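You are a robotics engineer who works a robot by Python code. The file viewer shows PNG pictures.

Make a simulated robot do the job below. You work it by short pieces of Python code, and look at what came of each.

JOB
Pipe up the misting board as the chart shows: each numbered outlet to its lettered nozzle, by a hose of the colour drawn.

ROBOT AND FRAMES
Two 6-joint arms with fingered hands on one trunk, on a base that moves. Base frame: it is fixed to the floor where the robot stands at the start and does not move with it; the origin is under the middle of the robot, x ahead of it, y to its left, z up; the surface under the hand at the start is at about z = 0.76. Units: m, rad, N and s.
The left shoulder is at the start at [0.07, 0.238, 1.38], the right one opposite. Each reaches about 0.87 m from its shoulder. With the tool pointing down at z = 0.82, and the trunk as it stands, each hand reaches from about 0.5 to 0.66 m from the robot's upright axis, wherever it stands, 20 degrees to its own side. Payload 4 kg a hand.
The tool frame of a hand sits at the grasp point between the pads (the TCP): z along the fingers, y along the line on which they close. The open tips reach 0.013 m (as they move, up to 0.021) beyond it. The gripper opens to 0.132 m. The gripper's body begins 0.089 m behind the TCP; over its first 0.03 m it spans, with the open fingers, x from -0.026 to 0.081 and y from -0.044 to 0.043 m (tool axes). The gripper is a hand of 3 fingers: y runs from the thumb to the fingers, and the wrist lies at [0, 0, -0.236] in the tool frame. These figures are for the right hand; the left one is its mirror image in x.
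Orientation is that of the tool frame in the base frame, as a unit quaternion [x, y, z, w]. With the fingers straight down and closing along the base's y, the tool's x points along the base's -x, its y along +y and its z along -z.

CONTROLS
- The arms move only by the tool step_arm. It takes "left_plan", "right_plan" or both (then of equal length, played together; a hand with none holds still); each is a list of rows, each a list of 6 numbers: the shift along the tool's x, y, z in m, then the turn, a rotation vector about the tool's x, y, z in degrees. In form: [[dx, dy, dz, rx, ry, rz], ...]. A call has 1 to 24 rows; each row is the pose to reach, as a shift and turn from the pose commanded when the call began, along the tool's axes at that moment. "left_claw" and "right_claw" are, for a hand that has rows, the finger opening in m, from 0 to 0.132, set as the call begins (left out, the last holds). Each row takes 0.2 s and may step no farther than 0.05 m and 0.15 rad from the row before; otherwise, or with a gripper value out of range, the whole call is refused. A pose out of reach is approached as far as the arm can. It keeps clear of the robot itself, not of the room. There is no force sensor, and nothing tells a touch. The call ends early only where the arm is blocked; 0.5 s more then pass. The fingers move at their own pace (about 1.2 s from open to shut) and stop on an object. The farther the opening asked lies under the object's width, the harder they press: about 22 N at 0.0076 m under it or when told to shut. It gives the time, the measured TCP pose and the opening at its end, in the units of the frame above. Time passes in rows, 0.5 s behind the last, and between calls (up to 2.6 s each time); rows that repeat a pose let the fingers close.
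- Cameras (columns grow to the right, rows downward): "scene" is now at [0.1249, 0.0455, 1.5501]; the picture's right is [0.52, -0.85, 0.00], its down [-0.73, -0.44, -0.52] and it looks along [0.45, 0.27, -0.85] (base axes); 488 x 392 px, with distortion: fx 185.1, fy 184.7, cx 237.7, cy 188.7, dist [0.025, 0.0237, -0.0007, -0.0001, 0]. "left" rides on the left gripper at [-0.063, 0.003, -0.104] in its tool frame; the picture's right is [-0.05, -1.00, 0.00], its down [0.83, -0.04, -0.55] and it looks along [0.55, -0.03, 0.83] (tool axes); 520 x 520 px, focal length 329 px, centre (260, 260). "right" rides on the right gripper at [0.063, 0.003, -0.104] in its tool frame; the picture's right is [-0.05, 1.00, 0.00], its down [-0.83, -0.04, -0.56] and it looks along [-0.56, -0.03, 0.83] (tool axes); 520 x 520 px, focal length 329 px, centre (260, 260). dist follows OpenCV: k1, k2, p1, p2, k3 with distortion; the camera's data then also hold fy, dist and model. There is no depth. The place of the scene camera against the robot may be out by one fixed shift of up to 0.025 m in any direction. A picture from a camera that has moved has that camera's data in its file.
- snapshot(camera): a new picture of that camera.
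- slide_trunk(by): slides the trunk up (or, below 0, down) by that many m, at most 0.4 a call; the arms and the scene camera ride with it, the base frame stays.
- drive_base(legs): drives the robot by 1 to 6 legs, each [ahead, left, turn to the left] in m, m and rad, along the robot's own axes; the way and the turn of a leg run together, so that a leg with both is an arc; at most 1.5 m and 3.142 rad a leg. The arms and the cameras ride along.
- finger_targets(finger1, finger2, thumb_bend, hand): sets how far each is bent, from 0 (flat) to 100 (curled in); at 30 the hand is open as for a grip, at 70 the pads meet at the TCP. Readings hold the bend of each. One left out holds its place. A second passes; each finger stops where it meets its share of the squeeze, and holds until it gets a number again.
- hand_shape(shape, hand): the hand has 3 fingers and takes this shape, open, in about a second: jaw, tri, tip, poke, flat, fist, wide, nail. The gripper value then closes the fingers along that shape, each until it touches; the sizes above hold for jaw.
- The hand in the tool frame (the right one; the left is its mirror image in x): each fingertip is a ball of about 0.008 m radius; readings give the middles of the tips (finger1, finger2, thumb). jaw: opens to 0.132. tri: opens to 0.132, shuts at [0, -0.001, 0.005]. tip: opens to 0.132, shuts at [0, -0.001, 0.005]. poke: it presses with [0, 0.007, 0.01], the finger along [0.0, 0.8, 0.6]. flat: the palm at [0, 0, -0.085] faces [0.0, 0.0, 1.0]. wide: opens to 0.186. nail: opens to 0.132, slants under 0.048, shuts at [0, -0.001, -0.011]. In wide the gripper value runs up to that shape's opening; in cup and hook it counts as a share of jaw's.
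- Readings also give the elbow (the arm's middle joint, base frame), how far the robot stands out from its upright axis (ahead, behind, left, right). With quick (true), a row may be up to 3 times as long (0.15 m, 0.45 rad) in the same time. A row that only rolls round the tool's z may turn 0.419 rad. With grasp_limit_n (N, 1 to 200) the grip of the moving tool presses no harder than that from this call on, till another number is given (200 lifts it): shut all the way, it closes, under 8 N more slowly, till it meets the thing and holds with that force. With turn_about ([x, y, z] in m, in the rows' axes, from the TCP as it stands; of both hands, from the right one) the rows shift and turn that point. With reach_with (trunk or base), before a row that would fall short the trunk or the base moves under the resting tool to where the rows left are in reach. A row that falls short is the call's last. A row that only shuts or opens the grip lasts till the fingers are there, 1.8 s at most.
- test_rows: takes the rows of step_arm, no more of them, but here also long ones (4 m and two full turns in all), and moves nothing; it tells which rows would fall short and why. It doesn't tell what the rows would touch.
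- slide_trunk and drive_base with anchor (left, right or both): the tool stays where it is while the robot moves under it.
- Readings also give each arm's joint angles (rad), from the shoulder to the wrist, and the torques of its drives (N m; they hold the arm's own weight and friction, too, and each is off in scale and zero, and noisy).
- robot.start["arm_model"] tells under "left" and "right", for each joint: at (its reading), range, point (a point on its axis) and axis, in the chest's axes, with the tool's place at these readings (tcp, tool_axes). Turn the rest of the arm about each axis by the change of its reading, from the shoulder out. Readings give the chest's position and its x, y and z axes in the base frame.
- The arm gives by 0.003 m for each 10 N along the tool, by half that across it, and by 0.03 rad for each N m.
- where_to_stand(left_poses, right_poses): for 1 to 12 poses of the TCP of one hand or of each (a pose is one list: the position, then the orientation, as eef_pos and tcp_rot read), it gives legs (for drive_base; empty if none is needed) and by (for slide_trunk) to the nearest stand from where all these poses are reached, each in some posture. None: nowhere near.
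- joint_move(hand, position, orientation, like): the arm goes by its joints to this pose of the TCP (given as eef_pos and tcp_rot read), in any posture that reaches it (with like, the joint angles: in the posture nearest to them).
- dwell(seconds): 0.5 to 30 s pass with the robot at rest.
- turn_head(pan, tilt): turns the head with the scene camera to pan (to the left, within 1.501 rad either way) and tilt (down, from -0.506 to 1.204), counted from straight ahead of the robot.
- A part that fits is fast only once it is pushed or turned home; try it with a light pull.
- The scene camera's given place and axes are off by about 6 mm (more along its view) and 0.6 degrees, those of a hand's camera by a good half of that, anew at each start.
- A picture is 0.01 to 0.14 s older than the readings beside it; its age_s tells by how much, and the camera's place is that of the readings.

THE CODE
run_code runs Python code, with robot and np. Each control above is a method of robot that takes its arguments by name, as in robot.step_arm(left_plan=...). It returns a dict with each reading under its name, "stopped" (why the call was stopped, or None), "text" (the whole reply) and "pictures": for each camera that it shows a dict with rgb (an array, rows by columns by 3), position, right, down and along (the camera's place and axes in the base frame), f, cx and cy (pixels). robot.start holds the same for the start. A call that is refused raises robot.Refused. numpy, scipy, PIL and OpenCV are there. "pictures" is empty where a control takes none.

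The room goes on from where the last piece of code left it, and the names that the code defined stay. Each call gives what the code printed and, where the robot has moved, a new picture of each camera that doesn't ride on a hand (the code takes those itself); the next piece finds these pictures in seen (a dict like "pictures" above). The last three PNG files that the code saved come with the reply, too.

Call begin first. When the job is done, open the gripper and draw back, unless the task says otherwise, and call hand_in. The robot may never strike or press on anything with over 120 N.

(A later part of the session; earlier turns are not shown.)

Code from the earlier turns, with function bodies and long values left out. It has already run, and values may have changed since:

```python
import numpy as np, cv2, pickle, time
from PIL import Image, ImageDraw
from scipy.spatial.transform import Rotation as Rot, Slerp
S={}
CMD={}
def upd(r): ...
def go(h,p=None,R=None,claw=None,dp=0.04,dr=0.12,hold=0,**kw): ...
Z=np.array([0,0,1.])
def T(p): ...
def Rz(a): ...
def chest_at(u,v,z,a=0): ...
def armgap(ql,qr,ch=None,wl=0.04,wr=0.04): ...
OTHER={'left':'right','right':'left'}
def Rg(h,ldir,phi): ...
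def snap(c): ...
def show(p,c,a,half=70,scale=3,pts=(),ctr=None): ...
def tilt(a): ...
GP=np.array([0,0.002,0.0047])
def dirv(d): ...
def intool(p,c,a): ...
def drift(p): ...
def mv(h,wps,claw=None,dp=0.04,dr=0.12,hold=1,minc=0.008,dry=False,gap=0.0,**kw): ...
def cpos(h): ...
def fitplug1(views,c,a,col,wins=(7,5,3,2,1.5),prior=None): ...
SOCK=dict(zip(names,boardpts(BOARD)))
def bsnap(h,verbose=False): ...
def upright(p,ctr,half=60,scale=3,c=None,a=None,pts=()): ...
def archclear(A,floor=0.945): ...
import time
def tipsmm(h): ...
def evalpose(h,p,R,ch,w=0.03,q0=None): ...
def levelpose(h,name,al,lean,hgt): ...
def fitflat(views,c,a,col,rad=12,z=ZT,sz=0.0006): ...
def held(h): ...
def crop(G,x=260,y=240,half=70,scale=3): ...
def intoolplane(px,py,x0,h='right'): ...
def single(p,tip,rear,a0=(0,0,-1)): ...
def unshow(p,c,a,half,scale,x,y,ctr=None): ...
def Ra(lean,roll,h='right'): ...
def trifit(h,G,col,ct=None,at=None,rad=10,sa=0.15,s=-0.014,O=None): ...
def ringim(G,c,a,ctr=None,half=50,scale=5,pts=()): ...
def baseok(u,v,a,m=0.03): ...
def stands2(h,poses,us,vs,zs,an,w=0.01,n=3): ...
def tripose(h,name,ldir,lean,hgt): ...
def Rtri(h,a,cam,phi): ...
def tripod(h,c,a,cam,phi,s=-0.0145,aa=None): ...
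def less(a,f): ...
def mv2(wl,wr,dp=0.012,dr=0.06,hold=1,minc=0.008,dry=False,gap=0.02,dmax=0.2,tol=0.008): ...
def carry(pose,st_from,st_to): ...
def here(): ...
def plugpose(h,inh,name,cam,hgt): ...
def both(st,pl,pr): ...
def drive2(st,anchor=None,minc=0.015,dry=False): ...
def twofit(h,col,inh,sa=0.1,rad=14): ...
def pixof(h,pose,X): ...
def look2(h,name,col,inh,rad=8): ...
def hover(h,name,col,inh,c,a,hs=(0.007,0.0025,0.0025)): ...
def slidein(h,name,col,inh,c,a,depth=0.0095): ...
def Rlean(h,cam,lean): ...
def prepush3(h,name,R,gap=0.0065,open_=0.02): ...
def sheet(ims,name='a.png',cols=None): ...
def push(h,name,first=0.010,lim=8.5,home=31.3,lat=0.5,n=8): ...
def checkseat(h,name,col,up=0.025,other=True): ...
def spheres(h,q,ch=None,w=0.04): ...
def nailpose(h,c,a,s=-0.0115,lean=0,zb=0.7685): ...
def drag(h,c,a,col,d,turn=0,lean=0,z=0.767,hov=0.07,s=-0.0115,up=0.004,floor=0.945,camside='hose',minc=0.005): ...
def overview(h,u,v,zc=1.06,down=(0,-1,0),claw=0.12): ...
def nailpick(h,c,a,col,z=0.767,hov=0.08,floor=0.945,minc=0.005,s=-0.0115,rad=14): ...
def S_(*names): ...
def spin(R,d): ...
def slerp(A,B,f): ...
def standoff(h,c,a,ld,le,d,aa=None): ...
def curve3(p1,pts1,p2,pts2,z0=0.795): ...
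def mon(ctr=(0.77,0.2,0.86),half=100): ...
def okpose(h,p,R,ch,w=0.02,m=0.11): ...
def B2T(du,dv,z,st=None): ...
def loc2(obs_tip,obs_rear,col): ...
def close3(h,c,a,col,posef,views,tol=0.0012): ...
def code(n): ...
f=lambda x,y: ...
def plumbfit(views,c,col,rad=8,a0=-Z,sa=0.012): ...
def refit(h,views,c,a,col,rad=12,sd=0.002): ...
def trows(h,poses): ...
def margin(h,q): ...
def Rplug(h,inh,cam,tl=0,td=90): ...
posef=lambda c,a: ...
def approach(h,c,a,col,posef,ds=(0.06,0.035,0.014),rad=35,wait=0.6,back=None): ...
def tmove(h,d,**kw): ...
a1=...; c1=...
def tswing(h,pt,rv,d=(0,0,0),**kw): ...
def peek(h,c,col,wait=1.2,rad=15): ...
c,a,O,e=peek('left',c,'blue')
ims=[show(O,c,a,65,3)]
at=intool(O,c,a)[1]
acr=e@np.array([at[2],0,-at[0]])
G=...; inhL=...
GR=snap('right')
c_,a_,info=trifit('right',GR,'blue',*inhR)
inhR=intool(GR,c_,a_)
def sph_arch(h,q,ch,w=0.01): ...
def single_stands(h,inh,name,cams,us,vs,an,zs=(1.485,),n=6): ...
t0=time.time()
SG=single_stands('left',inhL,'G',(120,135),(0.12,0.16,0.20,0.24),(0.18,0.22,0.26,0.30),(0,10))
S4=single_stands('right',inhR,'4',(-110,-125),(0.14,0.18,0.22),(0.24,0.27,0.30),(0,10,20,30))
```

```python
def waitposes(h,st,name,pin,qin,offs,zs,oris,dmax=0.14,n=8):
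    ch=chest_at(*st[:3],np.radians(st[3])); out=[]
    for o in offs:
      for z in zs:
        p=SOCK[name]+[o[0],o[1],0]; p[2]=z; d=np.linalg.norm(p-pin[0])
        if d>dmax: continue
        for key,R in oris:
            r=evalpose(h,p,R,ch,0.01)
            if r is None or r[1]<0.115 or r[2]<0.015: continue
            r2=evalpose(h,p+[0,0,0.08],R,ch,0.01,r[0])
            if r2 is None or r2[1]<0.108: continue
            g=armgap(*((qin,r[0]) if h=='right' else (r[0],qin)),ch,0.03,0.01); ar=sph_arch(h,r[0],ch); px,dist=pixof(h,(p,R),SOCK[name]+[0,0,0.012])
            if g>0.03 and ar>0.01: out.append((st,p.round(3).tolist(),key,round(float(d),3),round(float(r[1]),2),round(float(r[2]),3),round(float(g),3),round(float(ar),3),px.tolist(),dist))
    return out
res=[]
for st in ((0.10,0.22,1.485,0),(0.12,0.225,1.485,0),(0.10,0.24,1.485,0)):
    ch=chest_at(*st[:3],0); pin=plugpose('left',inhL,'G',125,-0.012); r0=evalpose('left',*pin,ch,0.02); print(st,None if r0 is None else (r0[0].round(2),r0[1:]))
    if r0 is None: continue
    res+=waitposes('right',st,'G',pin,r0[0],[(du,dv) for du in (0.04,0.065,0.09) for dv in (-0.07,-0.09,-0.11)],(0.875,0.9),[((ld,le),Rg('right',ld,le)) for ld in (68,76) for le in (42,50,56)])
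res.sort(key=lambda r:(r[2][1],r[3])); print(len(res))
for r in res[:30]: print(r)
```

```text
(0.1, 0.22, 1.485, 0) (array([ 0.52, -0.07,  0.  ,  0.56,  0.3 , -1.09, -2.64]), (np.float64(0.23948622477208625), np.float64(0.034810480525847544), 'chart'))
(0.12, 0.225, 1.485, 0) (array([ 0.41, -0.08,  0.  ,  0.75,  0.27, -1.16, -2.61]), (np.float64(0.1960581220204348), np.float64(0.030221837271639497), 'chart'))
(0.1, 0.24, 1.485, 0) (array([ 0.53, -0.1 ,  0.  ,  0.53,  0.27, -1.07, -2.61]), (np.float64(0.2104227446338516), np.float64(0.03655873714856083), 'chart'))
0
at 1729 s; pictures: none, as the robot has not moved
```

```python
for st in ((0.10,0.26,1.485,0),(0.10,0.26,1.44,0),(0.06,0.25,1.40,0),(0.10,0.24,1.485,8)):
    ch=chest_at(*st[:3],np.radians(st[3])); pin=plugpose('left',inhL,'G',125+st[3],-0.012); r0=evalpose('left',*pin,ch,0.02); print(st,baseok(st[0],st[1],st[3]),None if r0 is None else (r0[0].round(2),r0[1:]))
    for p in ((0.69,0.25,0.885),(0.66,0.235,0.90)):
      for ld,le in ((70,50),(76,58)):
        r=evalpose('right',np.array(p),Rg('right',ld+st[3],le),ch,0.01); print('  ',p,ld,le,None if r is None else (r[0].round(2),round(r[1],2),round(r[2],3),r[3],None if r0 is None else round(armgap(r0[0],r[0],ch,0.03,0.01),3)))
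```

```text
(0.1, 0.26, 1.485, 0) True (array([ 0.56, -0.13,  0.  ,  0.49,  0.25, -1.04, -2.59]), (np.float64(0.1840207022271439), np.float64(0.03884765992868427), 'chart'))
   (0.69, 0.25, 0.885) 70 50 None
   (0.69, 0.25, 0.885) 76 58 None
   (0.66, 0.235, 0.9) 70 50 None
   (0.66, 0.235, 0.9) 76 58 None
(0.1, 0.26, 1.44, 0) True (array([ 0.42, -0.15,  0.  ,  0.88,  0.2 , -1.28, -2.53]), (np.float64(0.13053868447473055), np.float64(0.022786540157340544), 'chart'))
   (0.69, 0.25, 0.885) 70 50 None
   (0.69, 0.25, 0.885) 76 58 None
   (0.66, 0.235, 0.9) 70 50 None
   (0.66, 0.235, 0.9) 76 58 (array([ 0.42, -0.03,  0.  ,  0.81,  1.06, -1.17,  2.97]), np.float64(0.03), np.float64(-0.006), 'chart', np.float64(0.079))
(0.06, 0.25, 1.4, 0) True (array([ 0.54, -0.13,  0.  ,  0.82,  0.22, -1.35, -2.51]), (np.float64(0.1838983452617548), np.float64(0.01859702182042037), 'chart'))
   (0.69, 0.25, 0.885) 70 50 None
   (0.69, 0.25, 0.885) 76 58 None
   (0.66, 0.235, 0.9) 70 50 (array([ 0.44, -0.1 ,  0.  ,  0.99,  0.77, -1.17, -2.98]), np.float64(0.02), np.float64(-0.002), 'chart', np.float64(0.079))
   (0.66, 0.235, 0.9) 76 58 None
(0.1, 0.24, 1.485, 8) True None
   (0.69, 0.25, 0.885) 70 50 None
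   (0.69, 0.25, 0.885) 76 58 None
   (0.66, 0.235, 0.9) 70 50 None
   (0.66, 0.235, 0.9) 76 58 (array([ 0.58,  0.06,  0.  ,  0.36,  1.24, -1.13,  2.66]), np.float64(0.21), np.float64(0.031), 'chart', None)
at 1729 s; pictures: none, as the robot has not moved
```

```python
res=[]; t0=time.time()
for st in ((0.12,0.24,1.485,0),(0.15,0.235,1.485,0)):
    ch=chest_at(*st[:3],0); pin=plugpose('left',inhL,'G',125,-0.012); r0=evalpose('left',*pin,ch,0.02); print(st,None if r0 is None else (r0[0].round(2),r0[1:]))
    res+=waitposes('right',st,'G',pin,r0[0],[(du,dv) for du in (0.04,0.07) for dv in (-0.08,-0.10)],(0.885,0.91),[((ld,le,ro),Rg('right',ld,le)@Rz(ro)) for ld in (78,90,102) for le in (44,54) for ro in (25,45)])
res.sort(key=lambda r:(r[2][1],r[3])); print(len(res),time.time()-t0)
for r in res[:30]: print(r)
```

```text
(0.12, 0.24, 1.485, 0) (array([ 0.41, -0.11,  0.  ,  0.73,  0.25, -1.14, -2.59]), (np.float64(0.17200136344732475), np.float64(0.0313069708259306), 'chart'))
(0.15, 0.235, 1.485, 0) (array([ 0.27, -0.11,  0.  ,  0.94,  0.24, -1.21, -2.59]), (np.float64(0.15143926976758287), np.float64(0.026494153672152902), 'chart'))
12 4.584925651550293
((0.12, 0.24, 1.485, 0), [0.657, 0.238, 0.91], (90, 44, 45), 0.138, 0.19, 0.065, 0.077, 0.059, [307.0, 108.0], 0.246)
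((0.15, 0.235, 1.485, 0), [0.657, 0.238, 0.91], (102, 44, 45), 0.138, 0.19, 0.083, 0.079, 0.061, [289.0, 136.0], 0.253)
((0.12, 0.24, 1.485, 0), [0.657, 0.258, 0.885], (78, 54, 45), 0.108, 0.2, 0.015, 0.055, 0.043, [310.0, 67.0], 0.204)
((0.15, 0.235, 1.485, 0), [0.687, 0.258, 0.885], (78, 54, 45), 0.122, 0.19, 0.033, 0.076, 0.03, [352.0, 9.0], 0.202)
((0.12, 0.24, 1.485, 0), [0.657, 0.258, 0.91], (78, 54, 45), 0.124, 0.16, 0.023, 0.06, 0.043, [282.0, 36.0], 0.216)
((0.15, 0.235, 1.485, 0), [0.657, 0.258, 0.91], (90, 54, 45), 0.124, 0.18, 0.043, 0.062, 0.045, [269.0, 69.0], 0.225)
((0.12, 0.24, 1.485, 0), [0.687, 0.258, 0.91], (78, 54, 45), 0.136, 0.14, 0.054, 0.081, 0.03, [319.0, -23.0], 0.215)
((0.15, 0.235, 1.485, 0), [0.687, 0.238, 0.885], (78, 54, 45), 0.137, 0.22, 0.03, 0.089, 0.05, [365.0, 22.0], 0.219)
((0.12, 0.24, 1.485, 0), [0.657, 0.238, 0.91], (78, 54, 45), 0.138, 0.19, 0.022, 0.075, 0.059, [299.0, 46.0], 0.233)
((0.15, 0.235, 1.485, 0), [0.657, 0.238, 0.91], (78, 54, 25), 0.138, 0.15, 0.018, 0.077, 0.062, [329.0, 69.0], 0.236)
((0.15, 0.235, 1.485, 0), [0.657, 0.238, 0.91], (78, 54, 45), 0.138, 0.15, 0.018, 0.075, 0.059, [299.0, 46.0], 0.233)
((0.15, 0.235, 1.485, 0), [0.657, 0.238, 0.91], (90, 54, 45), 0.138, 0.21, 0.042, 0.077, 0.061, [282.0, 81.0], 0.242)
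at 1729 s; pictures: none, as the robot has not moved
```

```python
ST=(0.13,0.24,1.485,0); PLg=plugpose('left',inhL,'G',125,0.0); PRw=(np.array([0.655,0.248,0.90]),Rg('right',90,46)@Rz(45))
print(PLg[0],cpos('left'),cpos('right'))
off=np.array([0.035,-0.085,0.175])
wl=[(PLg[0]+off,PLg[1])]; wr=[(PRw[0]+off,PRw[1])]
print(mv2(wl,wr,dry=True,dmax=0.165))
```

```text
[0.6187 0.3405 0.8382] [0.7455 0.1298 1.0332] [0.7628 0.0826 1.18  ]
left err 0.0000 margin 0.16 clear 0.085 chart q [ 0.6  -0.12  0.    1.07  0.22 -1.64 -2.44]
right err 0.0000 margin 0.11 clear 0.082 wall q [ 0.78 -0.14  0.    0.76  0.7  -1.48 -2.31]
gap 0.064 max dist 0.152 rows 18
True
at 1729 s; pictures: none, as the robot has not moved
```

```python
def grips(col,show_=True):
    global inhL,inhR
    ims=[]
    for h in ('left','right'):
        G=snap(h); inh=inhL if h=='left' else inhR; c,a,info=trifit(h,G,col,*inh); print(h,info['score'],info['ct'],info['at'],info['s'],(np.array(S[h+'_fingertips'])[:,1]*1000).round(1))
        ims.append(Image.fromarray(G['rgb']))
        if info['score']>15:
            if h=='left': inhL=intool(G,c,a)
            else: inhR=intool(G,c,a)
    return ims
mid=lambda h,w:((cpos(h)+w[0])/2,slerp(CMD[h][1],w[1],0.5))
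ml,mr=mid('left',wl[0]),mid('right',wr[0]); mr=(mr[0]+0.15*(ml[0]-mr[0]),mr[1])
mv2([ml],[mr],dp=0.008,dr=0.04,hold=1); ims=grips('blue')
mv2(wl,wr,dp=0.008,dr=0.04,hold=1); ims+=grips('blue'); sheet(ims,cols=2)
```

```text
left 25.7 [-3.3 -0.9 19.3] [-0.218 -0.2    0.955] -0.0153 [  8.7  11.  -10.6]
right 29.2 [ 3.2  1.9 19.7] [ 0.213 -0.147  0.966] -0.0154 [10.5 11.3 -9.8]
left 25.2 [-3.3 -0.7 20.1] [-0.209 -0.175  0.962] -0.0161 [  8.7  11.  -10.6]
right 30.3 [ 3.1  1.8 19.9] [ 0.2   -0.156  0.967] -0.0156 [10.5 11.3 -9.8]
at 1738 s; pictures: scene, a.png
```

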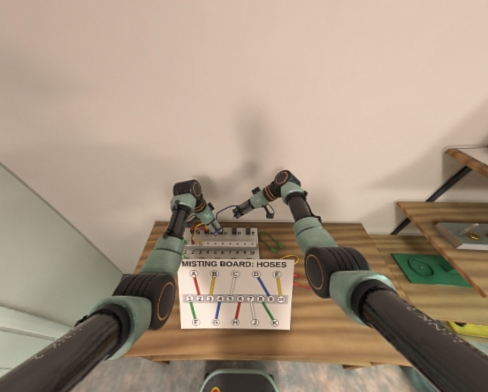

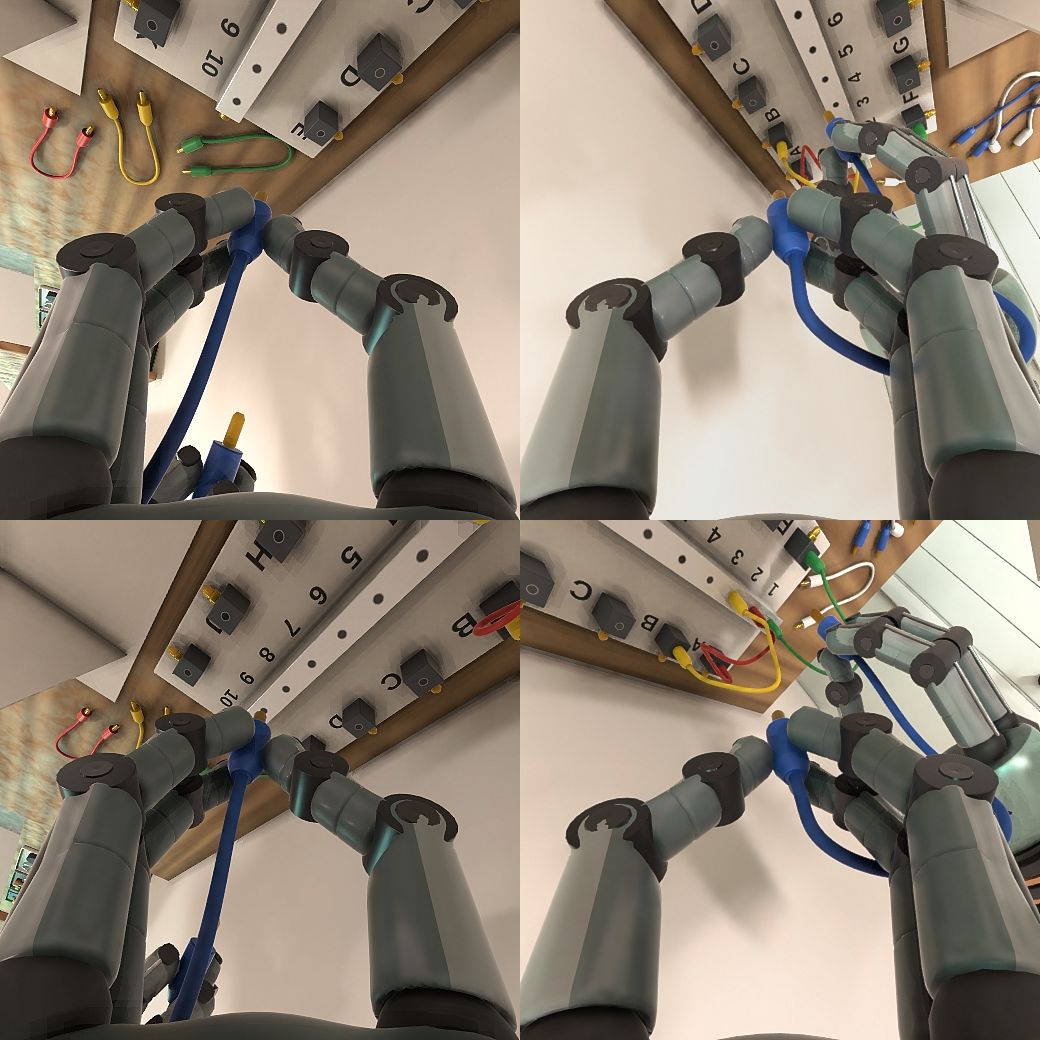

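```python
drive2(ST)
PLg=plugpose('left',inhL,'G',125,0.022); up=np.array([0.005,-0.01,0.12])
wl=[(PLg[0]+up,PLg[1]),PLg]; wr=[(PRw[0]+up+[0,0,0.02],PRw[1]),(PRw[0]+[0,0,0.005],PRw[1])]
print(mv2(wl,wr,dry=True,dmax=0.165)); mv2(wl,wr,dp=0.012,dr=0.04,hold=3)
c,a,inhL2,ims,O,G=look2('left','G','blue',inhL); c1,a1,info=trifit('left',G,'blue',*inhL); print('own',((c1+0.0138*a1-SOCK['G'])*1000).round(1),tilt(a1),info)
sheet(ims+[Image.fromarray(O['rgb']),Image.fromarray(G['rgb'])],cols=2)
```

```text
at [ 0.125  0.237  1.483 -0.115]
left err 0.0000 margin 0.05 clear 0.049 chart q [ 0.3  -0.14  0.    1.05  0.15 -1.36 -2.52]
right err 0.0000 margin 0.11 clear 0.052 chart q [ 0.48 -0.14  0.    0.7   0.73 -1.23 -2.57]
gap 0.060 max dist 0.118 rows 21
False
left err 0.0000 margin 0.05 clear 0.049 chart q [ 0.3  -0.14  0.    1.05  0.15 -1.36 -2.52]
right err 0.0000 margin 0.11 clear 0.052 chart q [ 0.48 -0.14  0.    0.7   0.73 -1.23 -2.57]
gap 0.060 max dist 0.118 rows 21
Traceback (most recent call last):
  File "code350", line 4, in <module>
    print(mv2(wl,wr,dry=True,dmax=0.165)); mv2(wl,wr,dp=0.012,dr=0.04,hold=3)
                                           ~~~^^^^^^^^^^^^^^^^^^^^^^^^^^^^^^^
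Stop: plan refused
at 1743 s; pictures: scene
```

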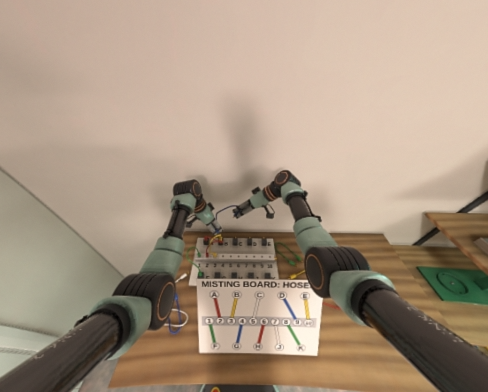

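```python
for up in (np.array([0.01,0.01,0.10]),np.array([0.015,0.018,0.10])):
    wl=[(PLg[0]+up,PLg[1]),PLg]; wr=[(PRw[0]+[0.02,0,0.12],PRw[1]),(PRw[0]+[0,0,0.005],PRw[1])]
    if mv2(wl,wr,dry=True,dmax=0.165): break
mv2(wl,wr,dp=0.012,dr=0.04,hold=3)
c,a,inhL2,ims,O,G=look2('left','G','blue',inhL); c1,a1,info=trifit('left',G,'blue',*inhL); print('own',((c1+0.0138*a1-SOCK['G'])*1000).round(1),tilt(a1),info)
sheet(ims+[Image.fromarray(O['rgb']),Image.fromarray(G['rgb'])],cols=2)
```

```text
left err 0.0000 margin 0.11 clear 0.050 chart q [ 0.3  -0.14  0.    1.05  0.15 -1.36 -2.52]
right err 0.0000 margin 0.11 clear 0.052 chart q [ 0.48 -0.14  0.    0.7   0.73 -1.23 -2.57]
gap 0.060 max dist 0.127 rows 19
tip [ 1.6 -2.  20.5] tilt 2.9 inh [-2.4 -0.  21.3] [-0.22 -0.13  0.97] t-cmd [ 2.3 -0.5 -0.6] 60.1 [-0.  -0.2  0.2 -0.1  0.4 -0.3] 5 6
own [ 1.3 -0.7 22.1] (np.float64(1.9), np.float64(-167.0)) {'n': [34], 'med': 0.25, 'score': 26.7, 's': -0.0154, 'ct': array([-3.3, -0. , 19.4]), 'at': array([-0.22 , -0.142,  0.965])}
at 1751 s; pictures: scene, a.png
```

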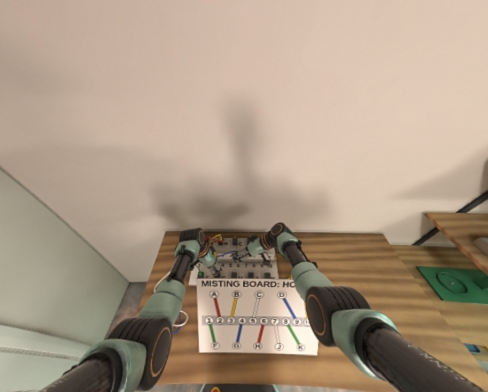

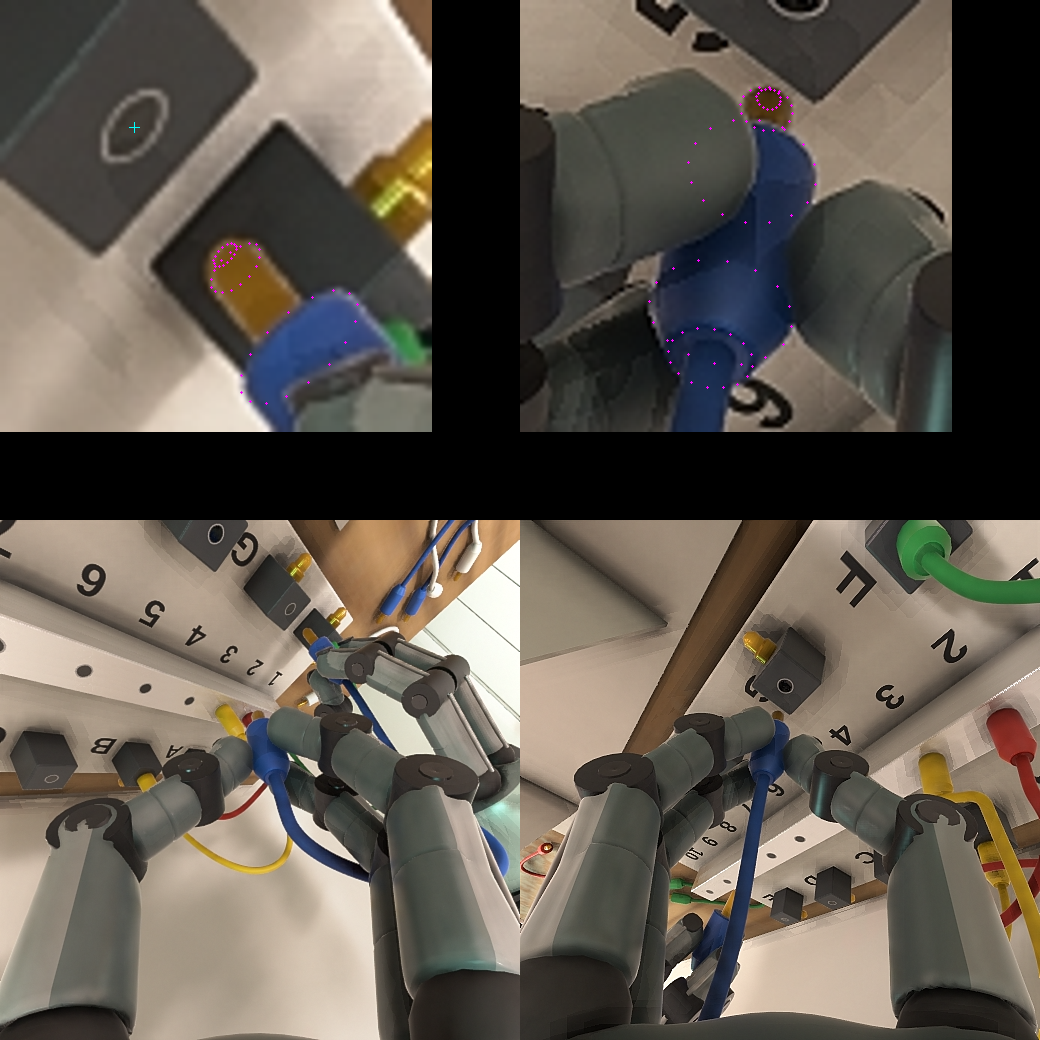

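```python
c,a,inhL,ims=hover('left','G','blue',inhL2,c,a)
if np.linalg.norm((c+0.0138*a-SOCK['G'])[:2])<0.0012: ims+=slidein('left','G','blue',inhL,c,a,depth=0.0105)
sheet(ims,cols=4)
```

```text
tip [-0.6  1.1  7.2] tilt 0.9 inh [-2.7 -0.1 21.4] [-0.23 -0.12  0.96] t-cmd [ 2.2  0.4 -0.3] 55.5 [-0.1 -0.1  0.1 -0.   0.1 -0.3] 6 6
tip [-0.1 -0.5  2.2] tilt 1.3 inh [-2.9 -0.1 20.9] [-0.22 -0.11  0.97] t-cmd [ 2.1 -0.1 -1. ] 50.8 [-0.1  0.1  0.1 -0.2  0.1 -0.2] 6 6
rigid tip [ 0.1 -0.6 -2.3] t-cmd [ 2.2 -0.5 -0.3] tq 11.35 5.78
rigid tip [ 0.9  0.1 -9.4] t-cmd [3.  0.2 0.1] tq 10.34 4.61
gap [ 1.6 -0.  10. ] [14]
at 1756 s; pictures: scene, a.png
```

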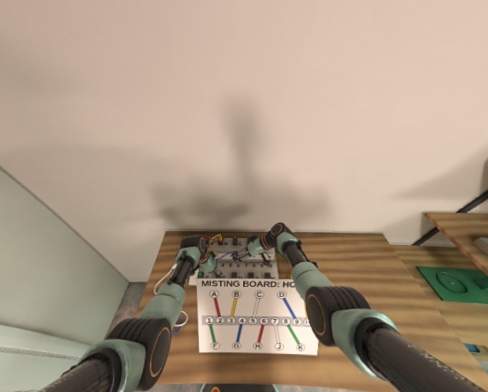

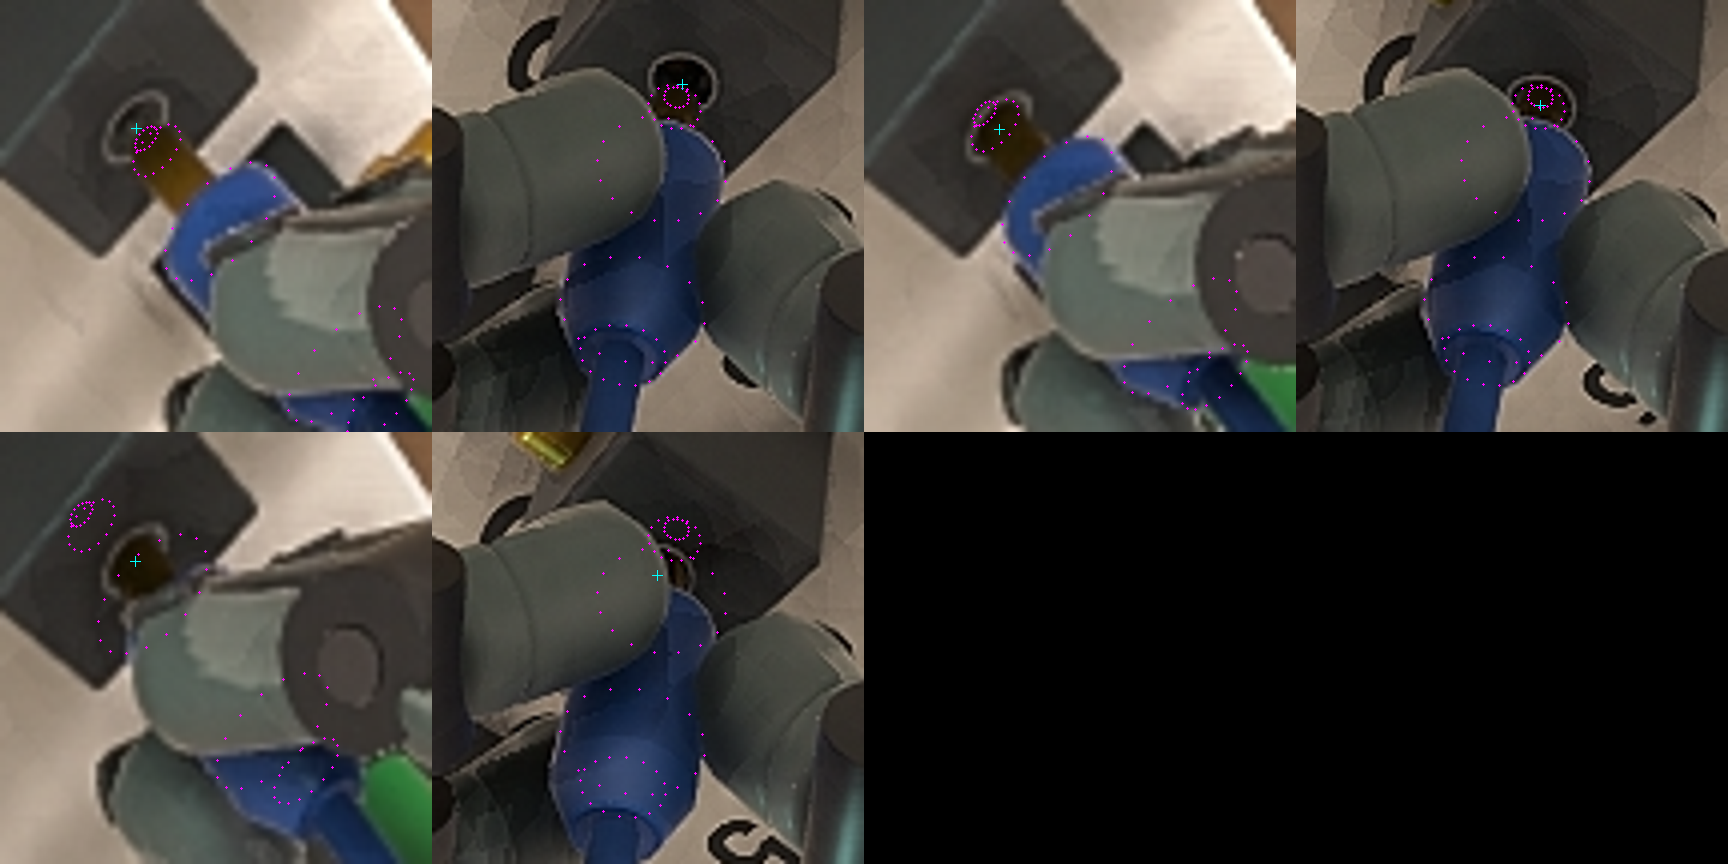

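```python
S_('seat','toolz')
G=bsnap('left'); O=bsnap('right')
c0=SOCK['G']+[0,0,0.0098]
c1,a1,info=fitplug1([O,G],c0,-Z,'blue',(5,4,3,2,2),lambda cc,aa:np.r_[[*((cc+0.0098*aa-SOCK['G'])[:2]/0.0004)]*4,(aa+Z)/0.15]); print((c1-SOCK['G'])*1000,a1,tilt(a1),info['score'],intool(G,c1,a1),tipsmm('left'))
sheet([ringim(O,c1,a1,ctr=SOCK['G']+[0,0,0.02],half=45,scale=7,pts=[SOCK['G']]),ringim(G,c1,a1,half=63,scale=5,pts=[SOCK['G']])])
```

```text
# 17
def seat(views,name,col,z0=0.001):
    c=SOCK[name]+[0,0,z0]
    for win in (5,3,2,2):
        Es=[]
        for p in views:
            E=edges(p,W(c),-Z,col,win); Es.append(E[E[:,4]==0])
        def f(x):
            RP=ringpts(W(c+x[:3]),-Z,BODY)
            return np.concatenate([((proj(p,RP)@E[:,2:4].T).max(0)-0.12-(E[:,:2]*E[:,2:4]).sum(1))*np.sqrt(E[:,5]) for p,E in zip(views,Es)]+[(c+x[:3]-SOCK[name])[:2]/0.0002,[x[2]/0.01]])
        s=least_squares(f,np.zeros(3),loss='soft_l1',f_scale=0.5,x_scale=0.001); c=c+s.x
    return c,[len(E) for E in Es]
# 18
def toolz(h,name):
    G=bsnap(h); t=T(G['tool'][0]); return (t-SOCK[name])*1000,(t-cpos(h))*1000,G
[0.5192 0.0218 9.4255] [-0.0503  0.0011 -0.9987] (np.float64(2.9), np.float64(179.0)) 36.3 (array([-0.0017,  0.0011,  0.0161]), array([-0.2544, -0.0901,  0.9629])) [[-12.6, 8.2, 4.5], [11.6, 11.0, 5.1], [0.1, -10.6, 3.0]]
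at 1756 s; pictures: a.png
```

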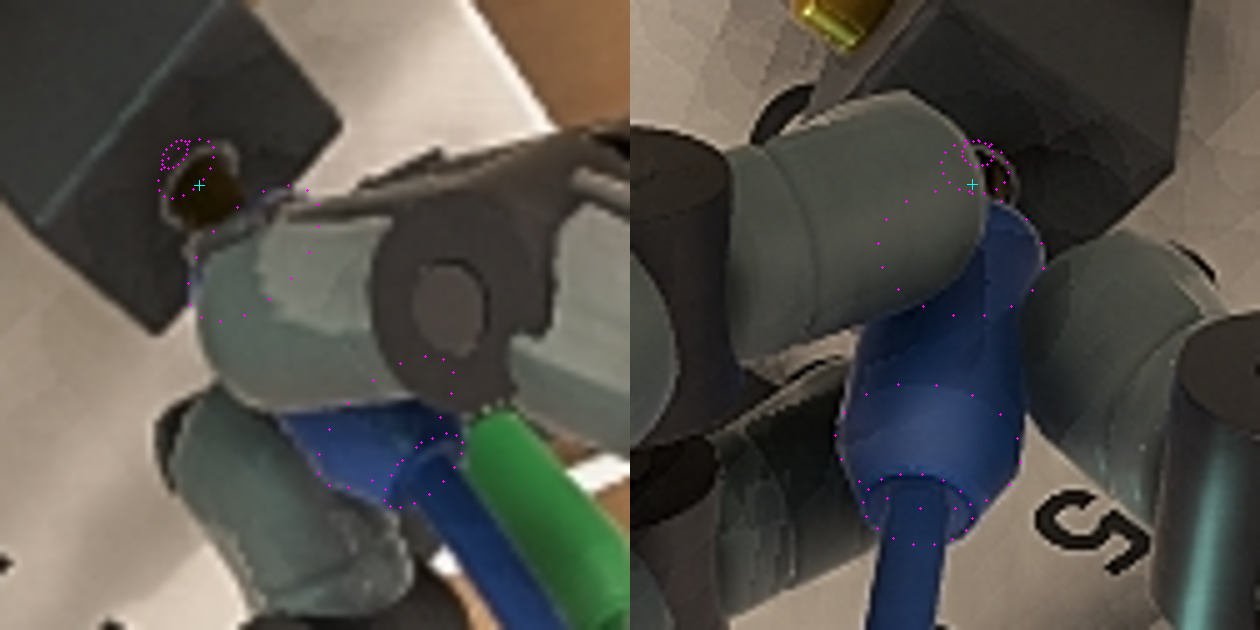

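```python
def gapfit(h,name,col,g0):
    G=bsnap(h); O=bsnap(OTHER[h]); c0=SOCK[name]+[0,0,g0]
    c1,a1,info=fitplug1([O,G],c0,-Z,col,(5,4,3,2,2),lambda cc,aa:np.r_[[*((cc+g0*aa-SOCK[name])[:2]/0.0004)]*4,(aa+Z)/0.15]); ct,at=intool(G,c1,a1)
    print('gap',((c1-SOCK[name])*1000).round(1),'axis',a1.round(3),info['score'],'ct',(ct*1000).round(1),'t-cmd',(drift(G)*1000).round(1),'tq',S[h+'_joint torques'][0],S[h+'_joint torques'][3])
    return c1,a1,[ringim(O,c1,a1,ctr=SOCK[name]+[0,0,0.018],half=43,scale=5,pts=[SOCK[name]]),ringim(G,c1,a1,half=54,scale=4,pts=[SOCK[name]])]
ims=[]; g0=0.0094
for d in ([-0.0013,0,0.0003],[0,0,-0.0012],[0.0,-0.0008,-0.0003],[0.0,0.0012,-0.0005]):
    mv('left',[(cpos('left')+d,None)],dp=0.001,hold=2,minc=0.003); c1,a1,im=gapfit('left','G','blue',g0); g0=c1[2]-SOCK['G'][2]; ims+=im
sheet(ims,cols=4)
```

```text
gap [-0.   0.1  9.3] axis [ 0.005 -0.011 -1.   ] 33.3 ct [-1.3  0.7 15.6] t-cmd [ 3.1  0.3 -0.8] tq 9.62 4.6
gap [ 0.  -0.1  9. ] axis [-0.003  0.015 -1.   ] 32.0 ct [-1.6  0.8 14.6] t-cmd [ 3.5 -0.4 -0.9] tq 10.63 4.36
gap [-0.2 -0.3  9.1] axis [ 0.018  0.028 -0.999] 33.3 ct [-1.5 -0.1 14.6] t-cmd [ 2.5 -0.2 -0.4] tq 9.39 4.38
gap [-0.4  0.2  9.2] axis [ 0.042 -0.012 -0.999] 35.9 ct [-0.7  0.4 14.6] t-cmd [ 2.2 -0.1 -0.1] tq 10.6 4.41
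at 1759 s; pictures: scene, a.png
```

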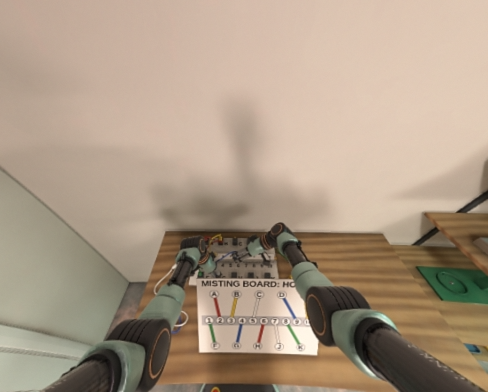

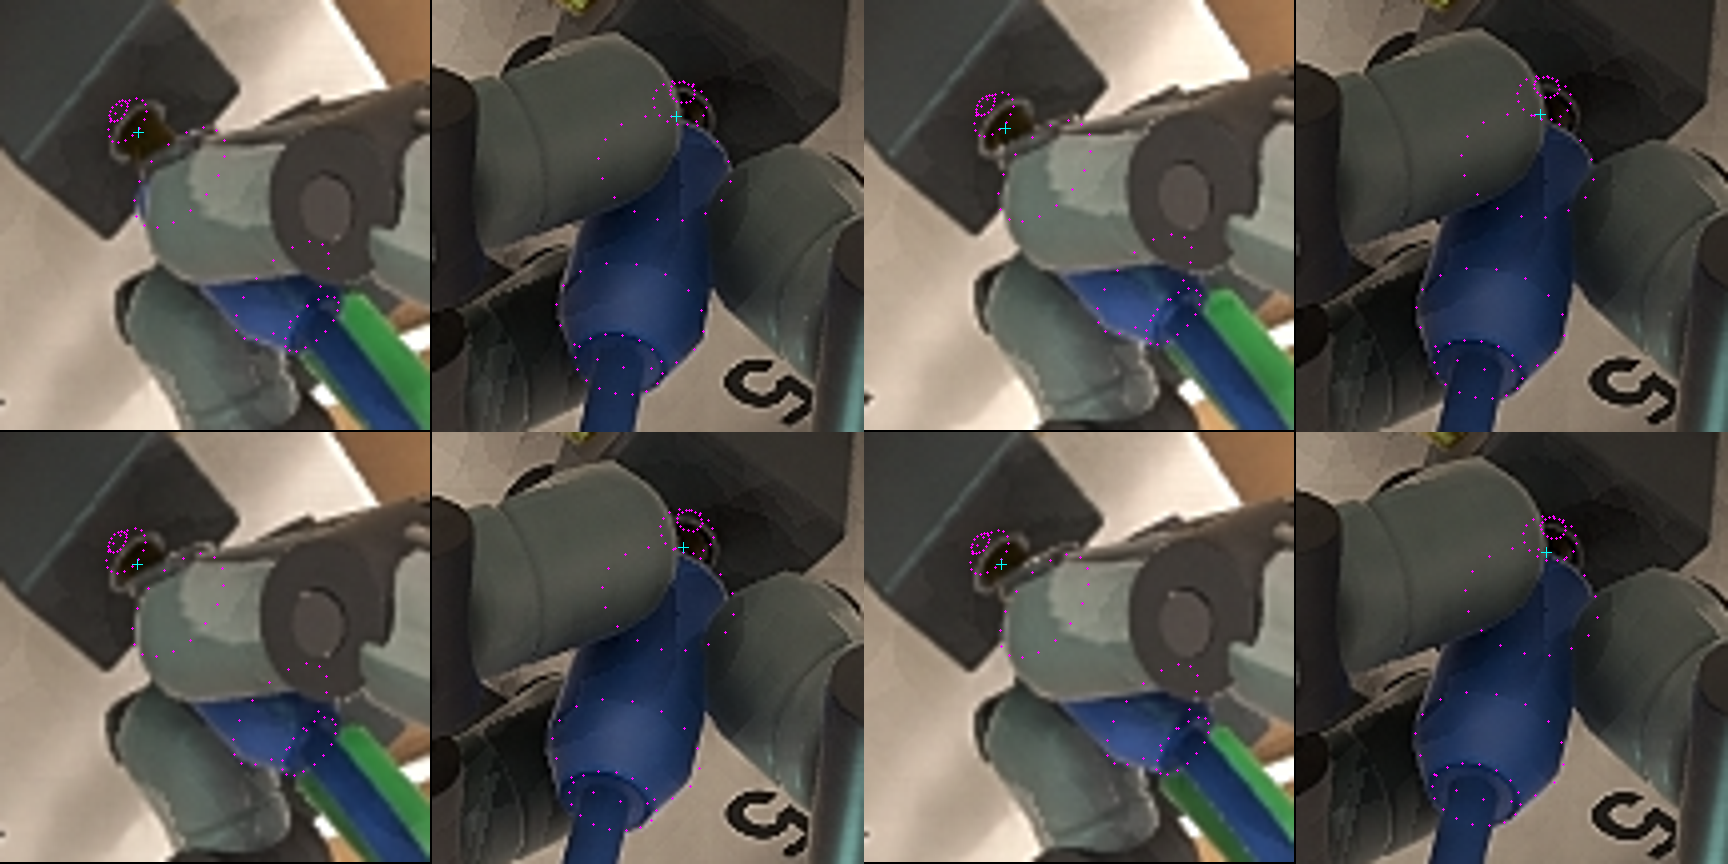

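```python
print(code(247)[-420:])
ims=[]
mv('left',[(cpos('left')+[0.0008,0,0.0003],None)],dp=0.001,hold=1,minc=0.003)
go('left',claw=0.0022,hold=2,grasp_limit_n=25); print(tipsmm('left')); c1,a1,im=gapfit('left','G','blue',g0); g0=c1[2]-SOCK['G'][2]; ims+=im
if tilt(a1)[0]<7:
  for d in ([0,0,-0.002],[0,0,-0.0015]):
    mv('left',[(cpos('left')+d,None)],dp=0.001,hold=2,minc=0.003); c1,a1,im=gapfit('left','G','blue',g0-0.001); g0=c1[2]-SOCK['G'][2]; ims+=im; print(tipsmm('left'))
sheet(ims,cols=4)
```

```text
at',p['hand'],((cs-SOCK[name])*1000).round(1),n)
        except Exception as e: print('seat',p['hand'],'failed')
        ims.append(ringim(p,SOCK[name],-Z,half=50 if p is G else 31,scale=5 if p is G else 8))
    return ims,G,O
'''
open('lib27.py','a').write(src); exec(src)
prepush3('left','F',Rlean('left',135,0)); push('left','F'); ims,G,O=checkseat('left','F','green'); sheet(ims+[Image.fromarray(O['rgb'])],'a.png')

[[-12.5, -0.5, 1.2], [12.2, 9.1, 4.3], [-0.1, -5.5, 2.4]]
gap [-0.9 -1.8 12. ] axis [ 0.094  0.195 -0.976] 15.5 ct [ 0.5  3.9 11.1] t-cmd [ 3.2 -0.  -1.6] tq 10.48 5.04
at 1761 s; pictures: scene, a.png
```

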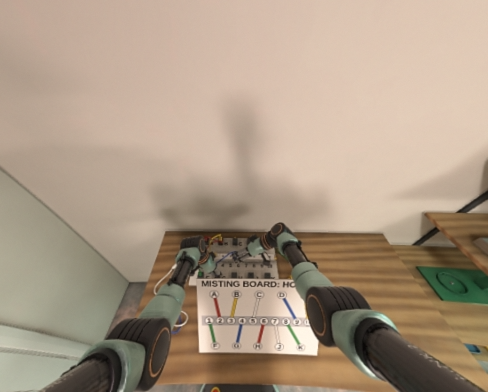

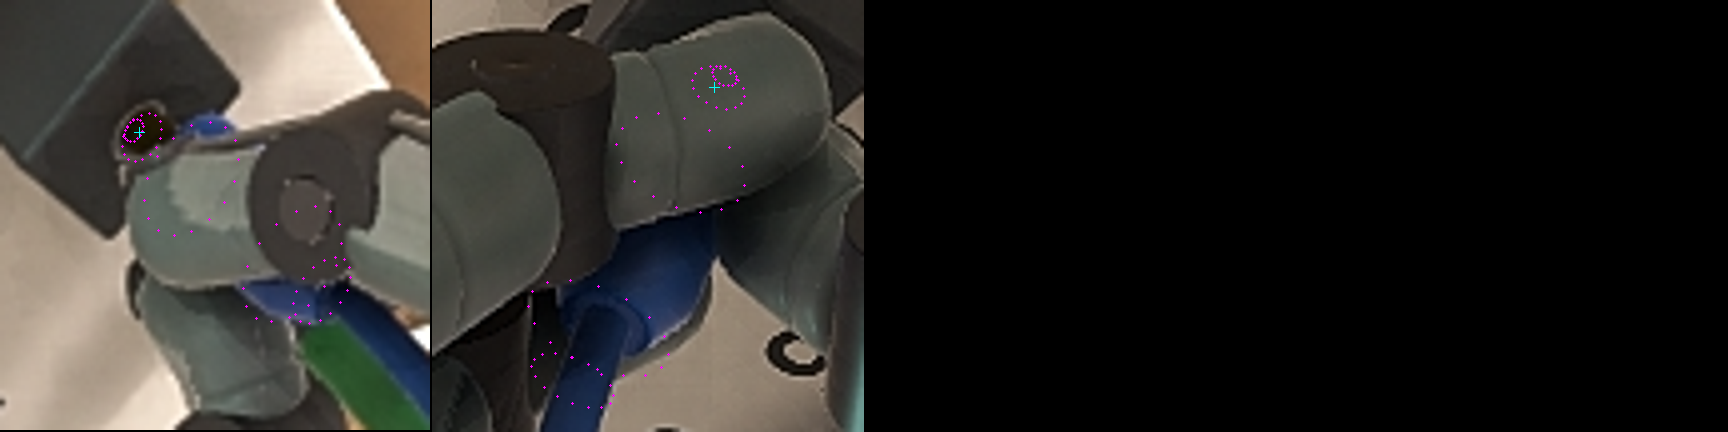

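```python
G=bsnap('left'); O=bsnap('right'); ims=[upright(O,SOCK['G']+[0,0,0.02],50,5),crop(G,250,235,62,4)]
upd(robot.finger_targets(finger1=69,finger2=69,thumb_bend=69,hand='left')); print(tipsmm('left'))
G=bsnap('left'); O=bsnap('right'); ims+=[upright(O,SOCK['G']+[0,0,0.02],50,5),crop(G,250,235,62,4)]
sheet(ims,cols=2)
```

```text
[[-12.3, 13.3, 5.8], [11.6, 10.4, 5.7], [0.4, -8.2, 1.6]]
at 1762 s; pictures: scene, a.png
```

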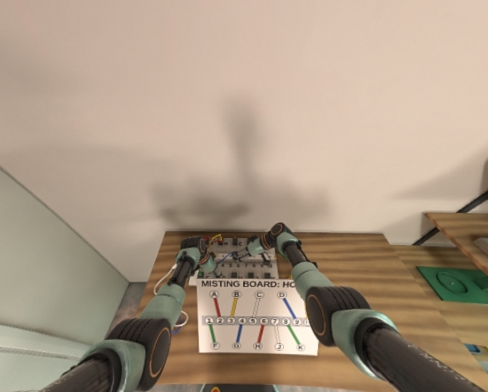

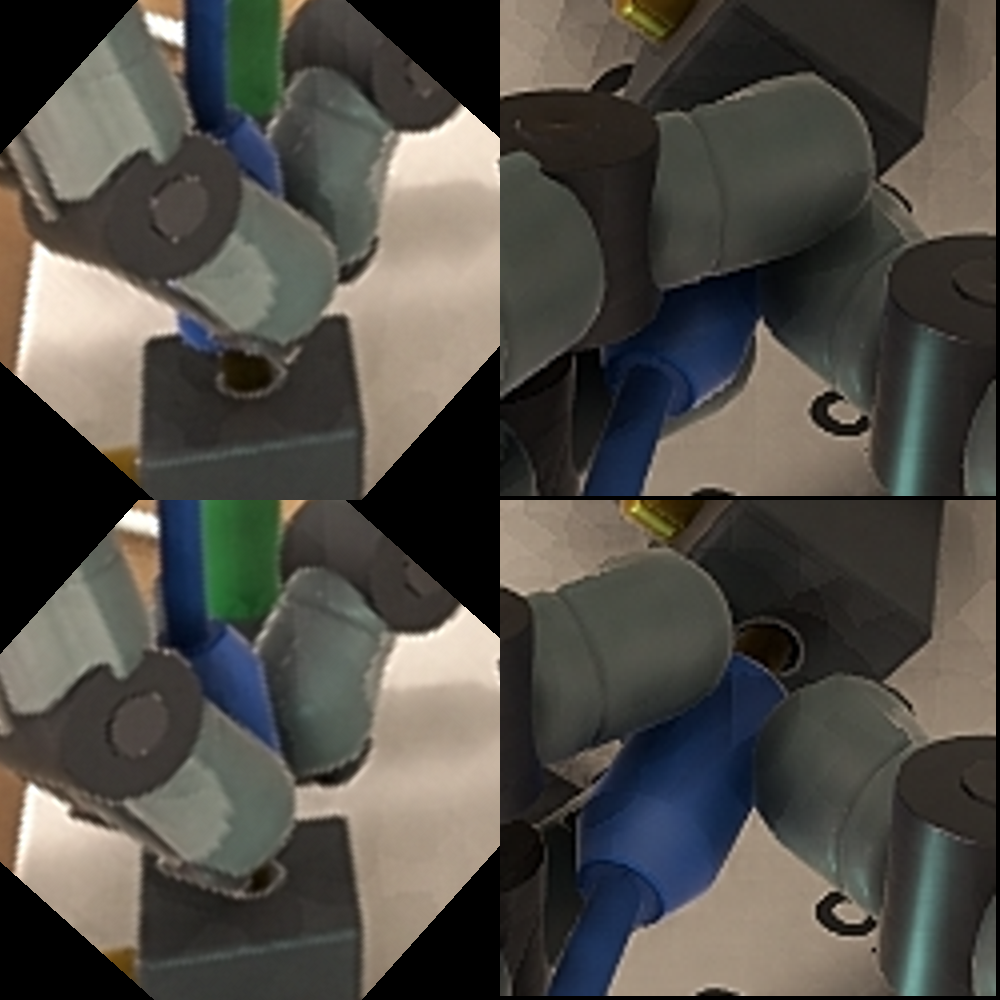

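```python
def tiltfit(h,name,col,g0,a0,views=None):
    G=bsnap(h); O=bsnap(OTHER[h]); best=None
    for dg in (0,-0.0015,0.0015):
        a0=np.array(a0,float)/np.linalg.norm(a0); c0=SOCK[name]-a0*(g0+dg)/abs(a0[2])
        r=fitplug1([O,G],c0,a0,col,(6,4,3,2,2),lambda cc,aa:np.r_[[*((cc+aa*(cc[2]-SOCK[name][2])/abs(aa[2])-SOCK[name])[:2]/0.0006)]*4,(aa-a0)/0.2])
        if best is None or r[2]['score']>best[2]['score']: best=r
    c1,a1,info=best; ct,at=intool(G,c1,a1)
    print('gap',((c1-SOCK[name])*1000).round(1),'axis',a1.round(3),info['score'],'ct',(ct*1000).round(1),at.round(2),'t-cmd',(drift(G)*1000).round(1),'tq',S[h+'_joint torques'][3],(np.array(S[h+'_fingertips'])[:,1]*1000).round(1))
    return c1,a1,[ringim(O,c1,a1,ctr=SOCK[name]+[0,0,0.018],half=43,scale=5,pts=[SOCK[name]]),ringim(G,c1,a1,half=54,scale=4,pts=[SOCK[name]])]
c1,a1,ims=tiltfit('left','G','blue',0.0105,[0.17,0.2,-1]); sheet(ims)
```

```text
gap [-2.  -1.8 11.8] axis [ 0.163  0.148 -0.976] 22.4 ct [-0.1  4.  11.2] [-0.25 -0.34  0.91] t-cmd [ 2.5 -0.4 -1.6] tq 4.95 [13.3 10.4 -8.2]
at 1762 s; pictures: a.png
```

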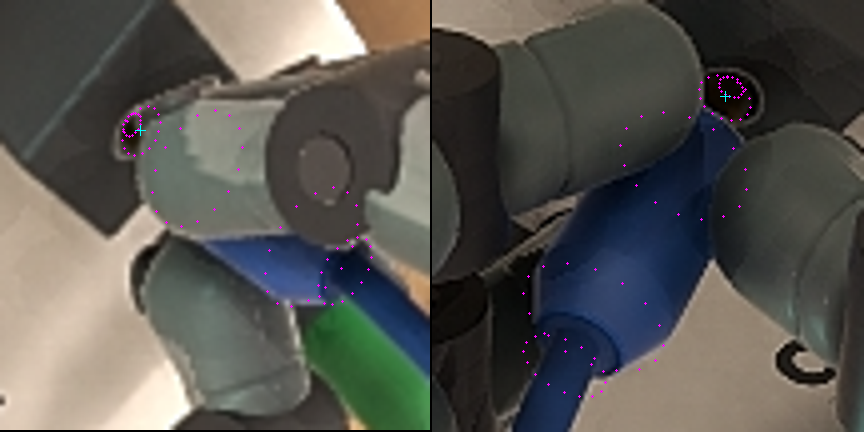

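```python
ims=[]; a0=np.array([0.16,0.15,-0.976]); g0=0.0098
for k in range(2):
    mv('left',[(cpos('left')+dirv(43)*0.0018,None)],dp=0.001,hold=2,minc=0.003); a0=less(a0,0.6); c1,a1,im=tiltfit('left','G','blue',g0,a0); ims+=im; a0=a1
sheet(ims,cols=4)
```

```text
gap [-1.7  1.  11. ] axis [ 0.154 -0.081 -0.985] 38.8 ct [-1.6  3.6 11.8] [-0.07 -0.21  0.97] t-cmd [ 1.9 -0.2 -1.4] tq 5.14 [14.  15.1 -8.2]
gap [ 0.4  0.5 12.5] axis [-0.031 -0.007 -0.999] 42.0 ct [ 0.5  4.2 11.3] [-0.24 -0.1   0.97] t-cmd [ 2.1 -0.  -0.9] tq 5.19 [18.1 13.5 -7.3]
at 1765 s; pictures: scene, a.png
```

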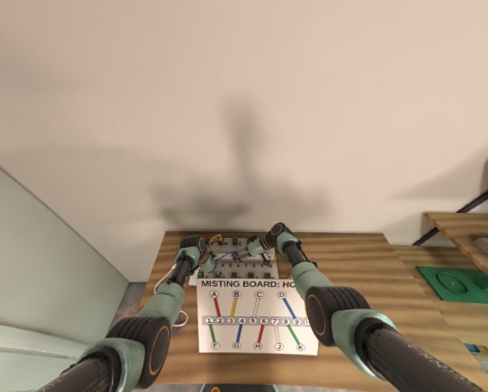

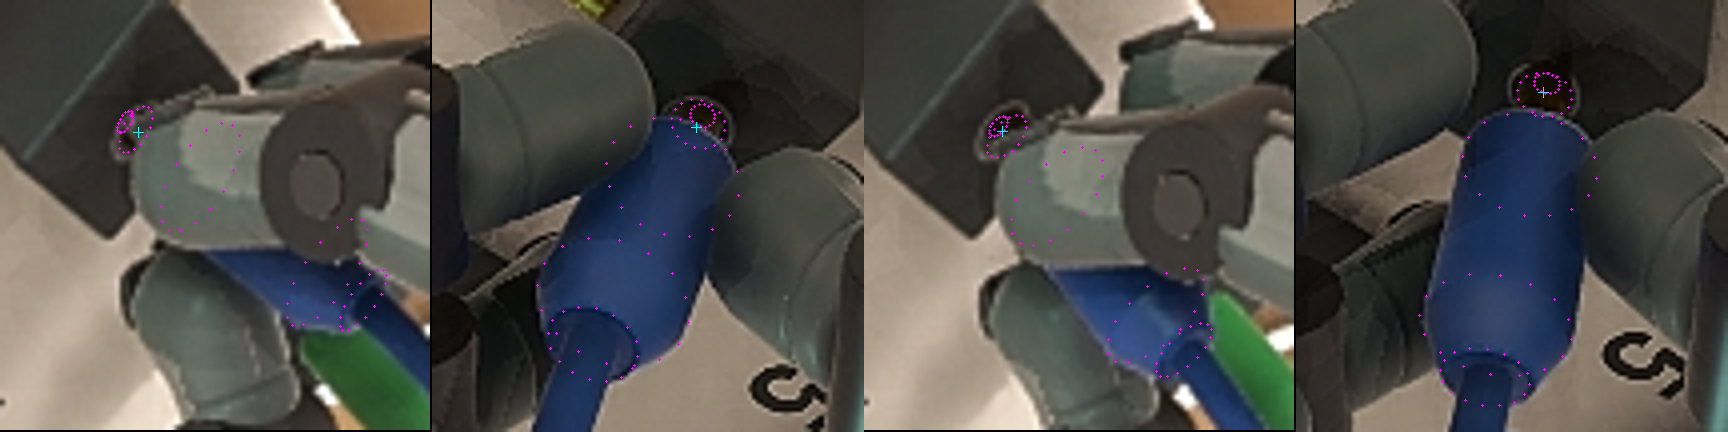

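```python
ims=[]; g0=0.011
for k in range(2):
    mv('left',[(cpos('left')+[0,0,-0.0017]-dirv(43)*0.0005,None)],dp=0.001,hold=2,minc=0.003); c1,a1,im=tiltfit('left','G','blue',g0,-Z); ims+=im; g0=c1[2]-SOCK['G'][2]-0.001
sheet(ims,cols=4); print(tipsmm('left'),S['left_finger bends'] if 'left_finger bends' in S else [k for k in S if 'left' in k])
```

```text
gap [ 0.1  0.6 13.1] axis [ 0.001 -0.037 -0.999] 41.6 ct [1.3 3.4 9.4] [-0.19 -0.11  0.97] t-cmd [ 1.1  0.2 -0.5] tq 5.34 [ 9.3 11.  -8.8]
gap [ 0.2  1.4 10.4] axis [-0.014 -0.118 -0.993] 46.8 ct [-0.2  1.9  9.4] [-0.14 -0.06  0.99] t-cmd [ 1.2 -0.7 -1. ] tq 5.46 [  9.3   9.5 -12.1]
[[-12.6, 9.3, 5.2], [12.6, 9.5, 6.0], [0.0, -12.1, 2.3]] ['left_eef_pos', 'left_tcp_rot', 'left_width', 'left_shape', 'left_bend', 'left_fingertips', 'left_joint angles', 'left_joint torques', 'left_elbow', 'trunk travel left (down, up)', "left joints allow a turn about the tool's z of", 'left hand out of reach, approached as far as the arm can']
at 1767 s; pictures: scene, a.png
```

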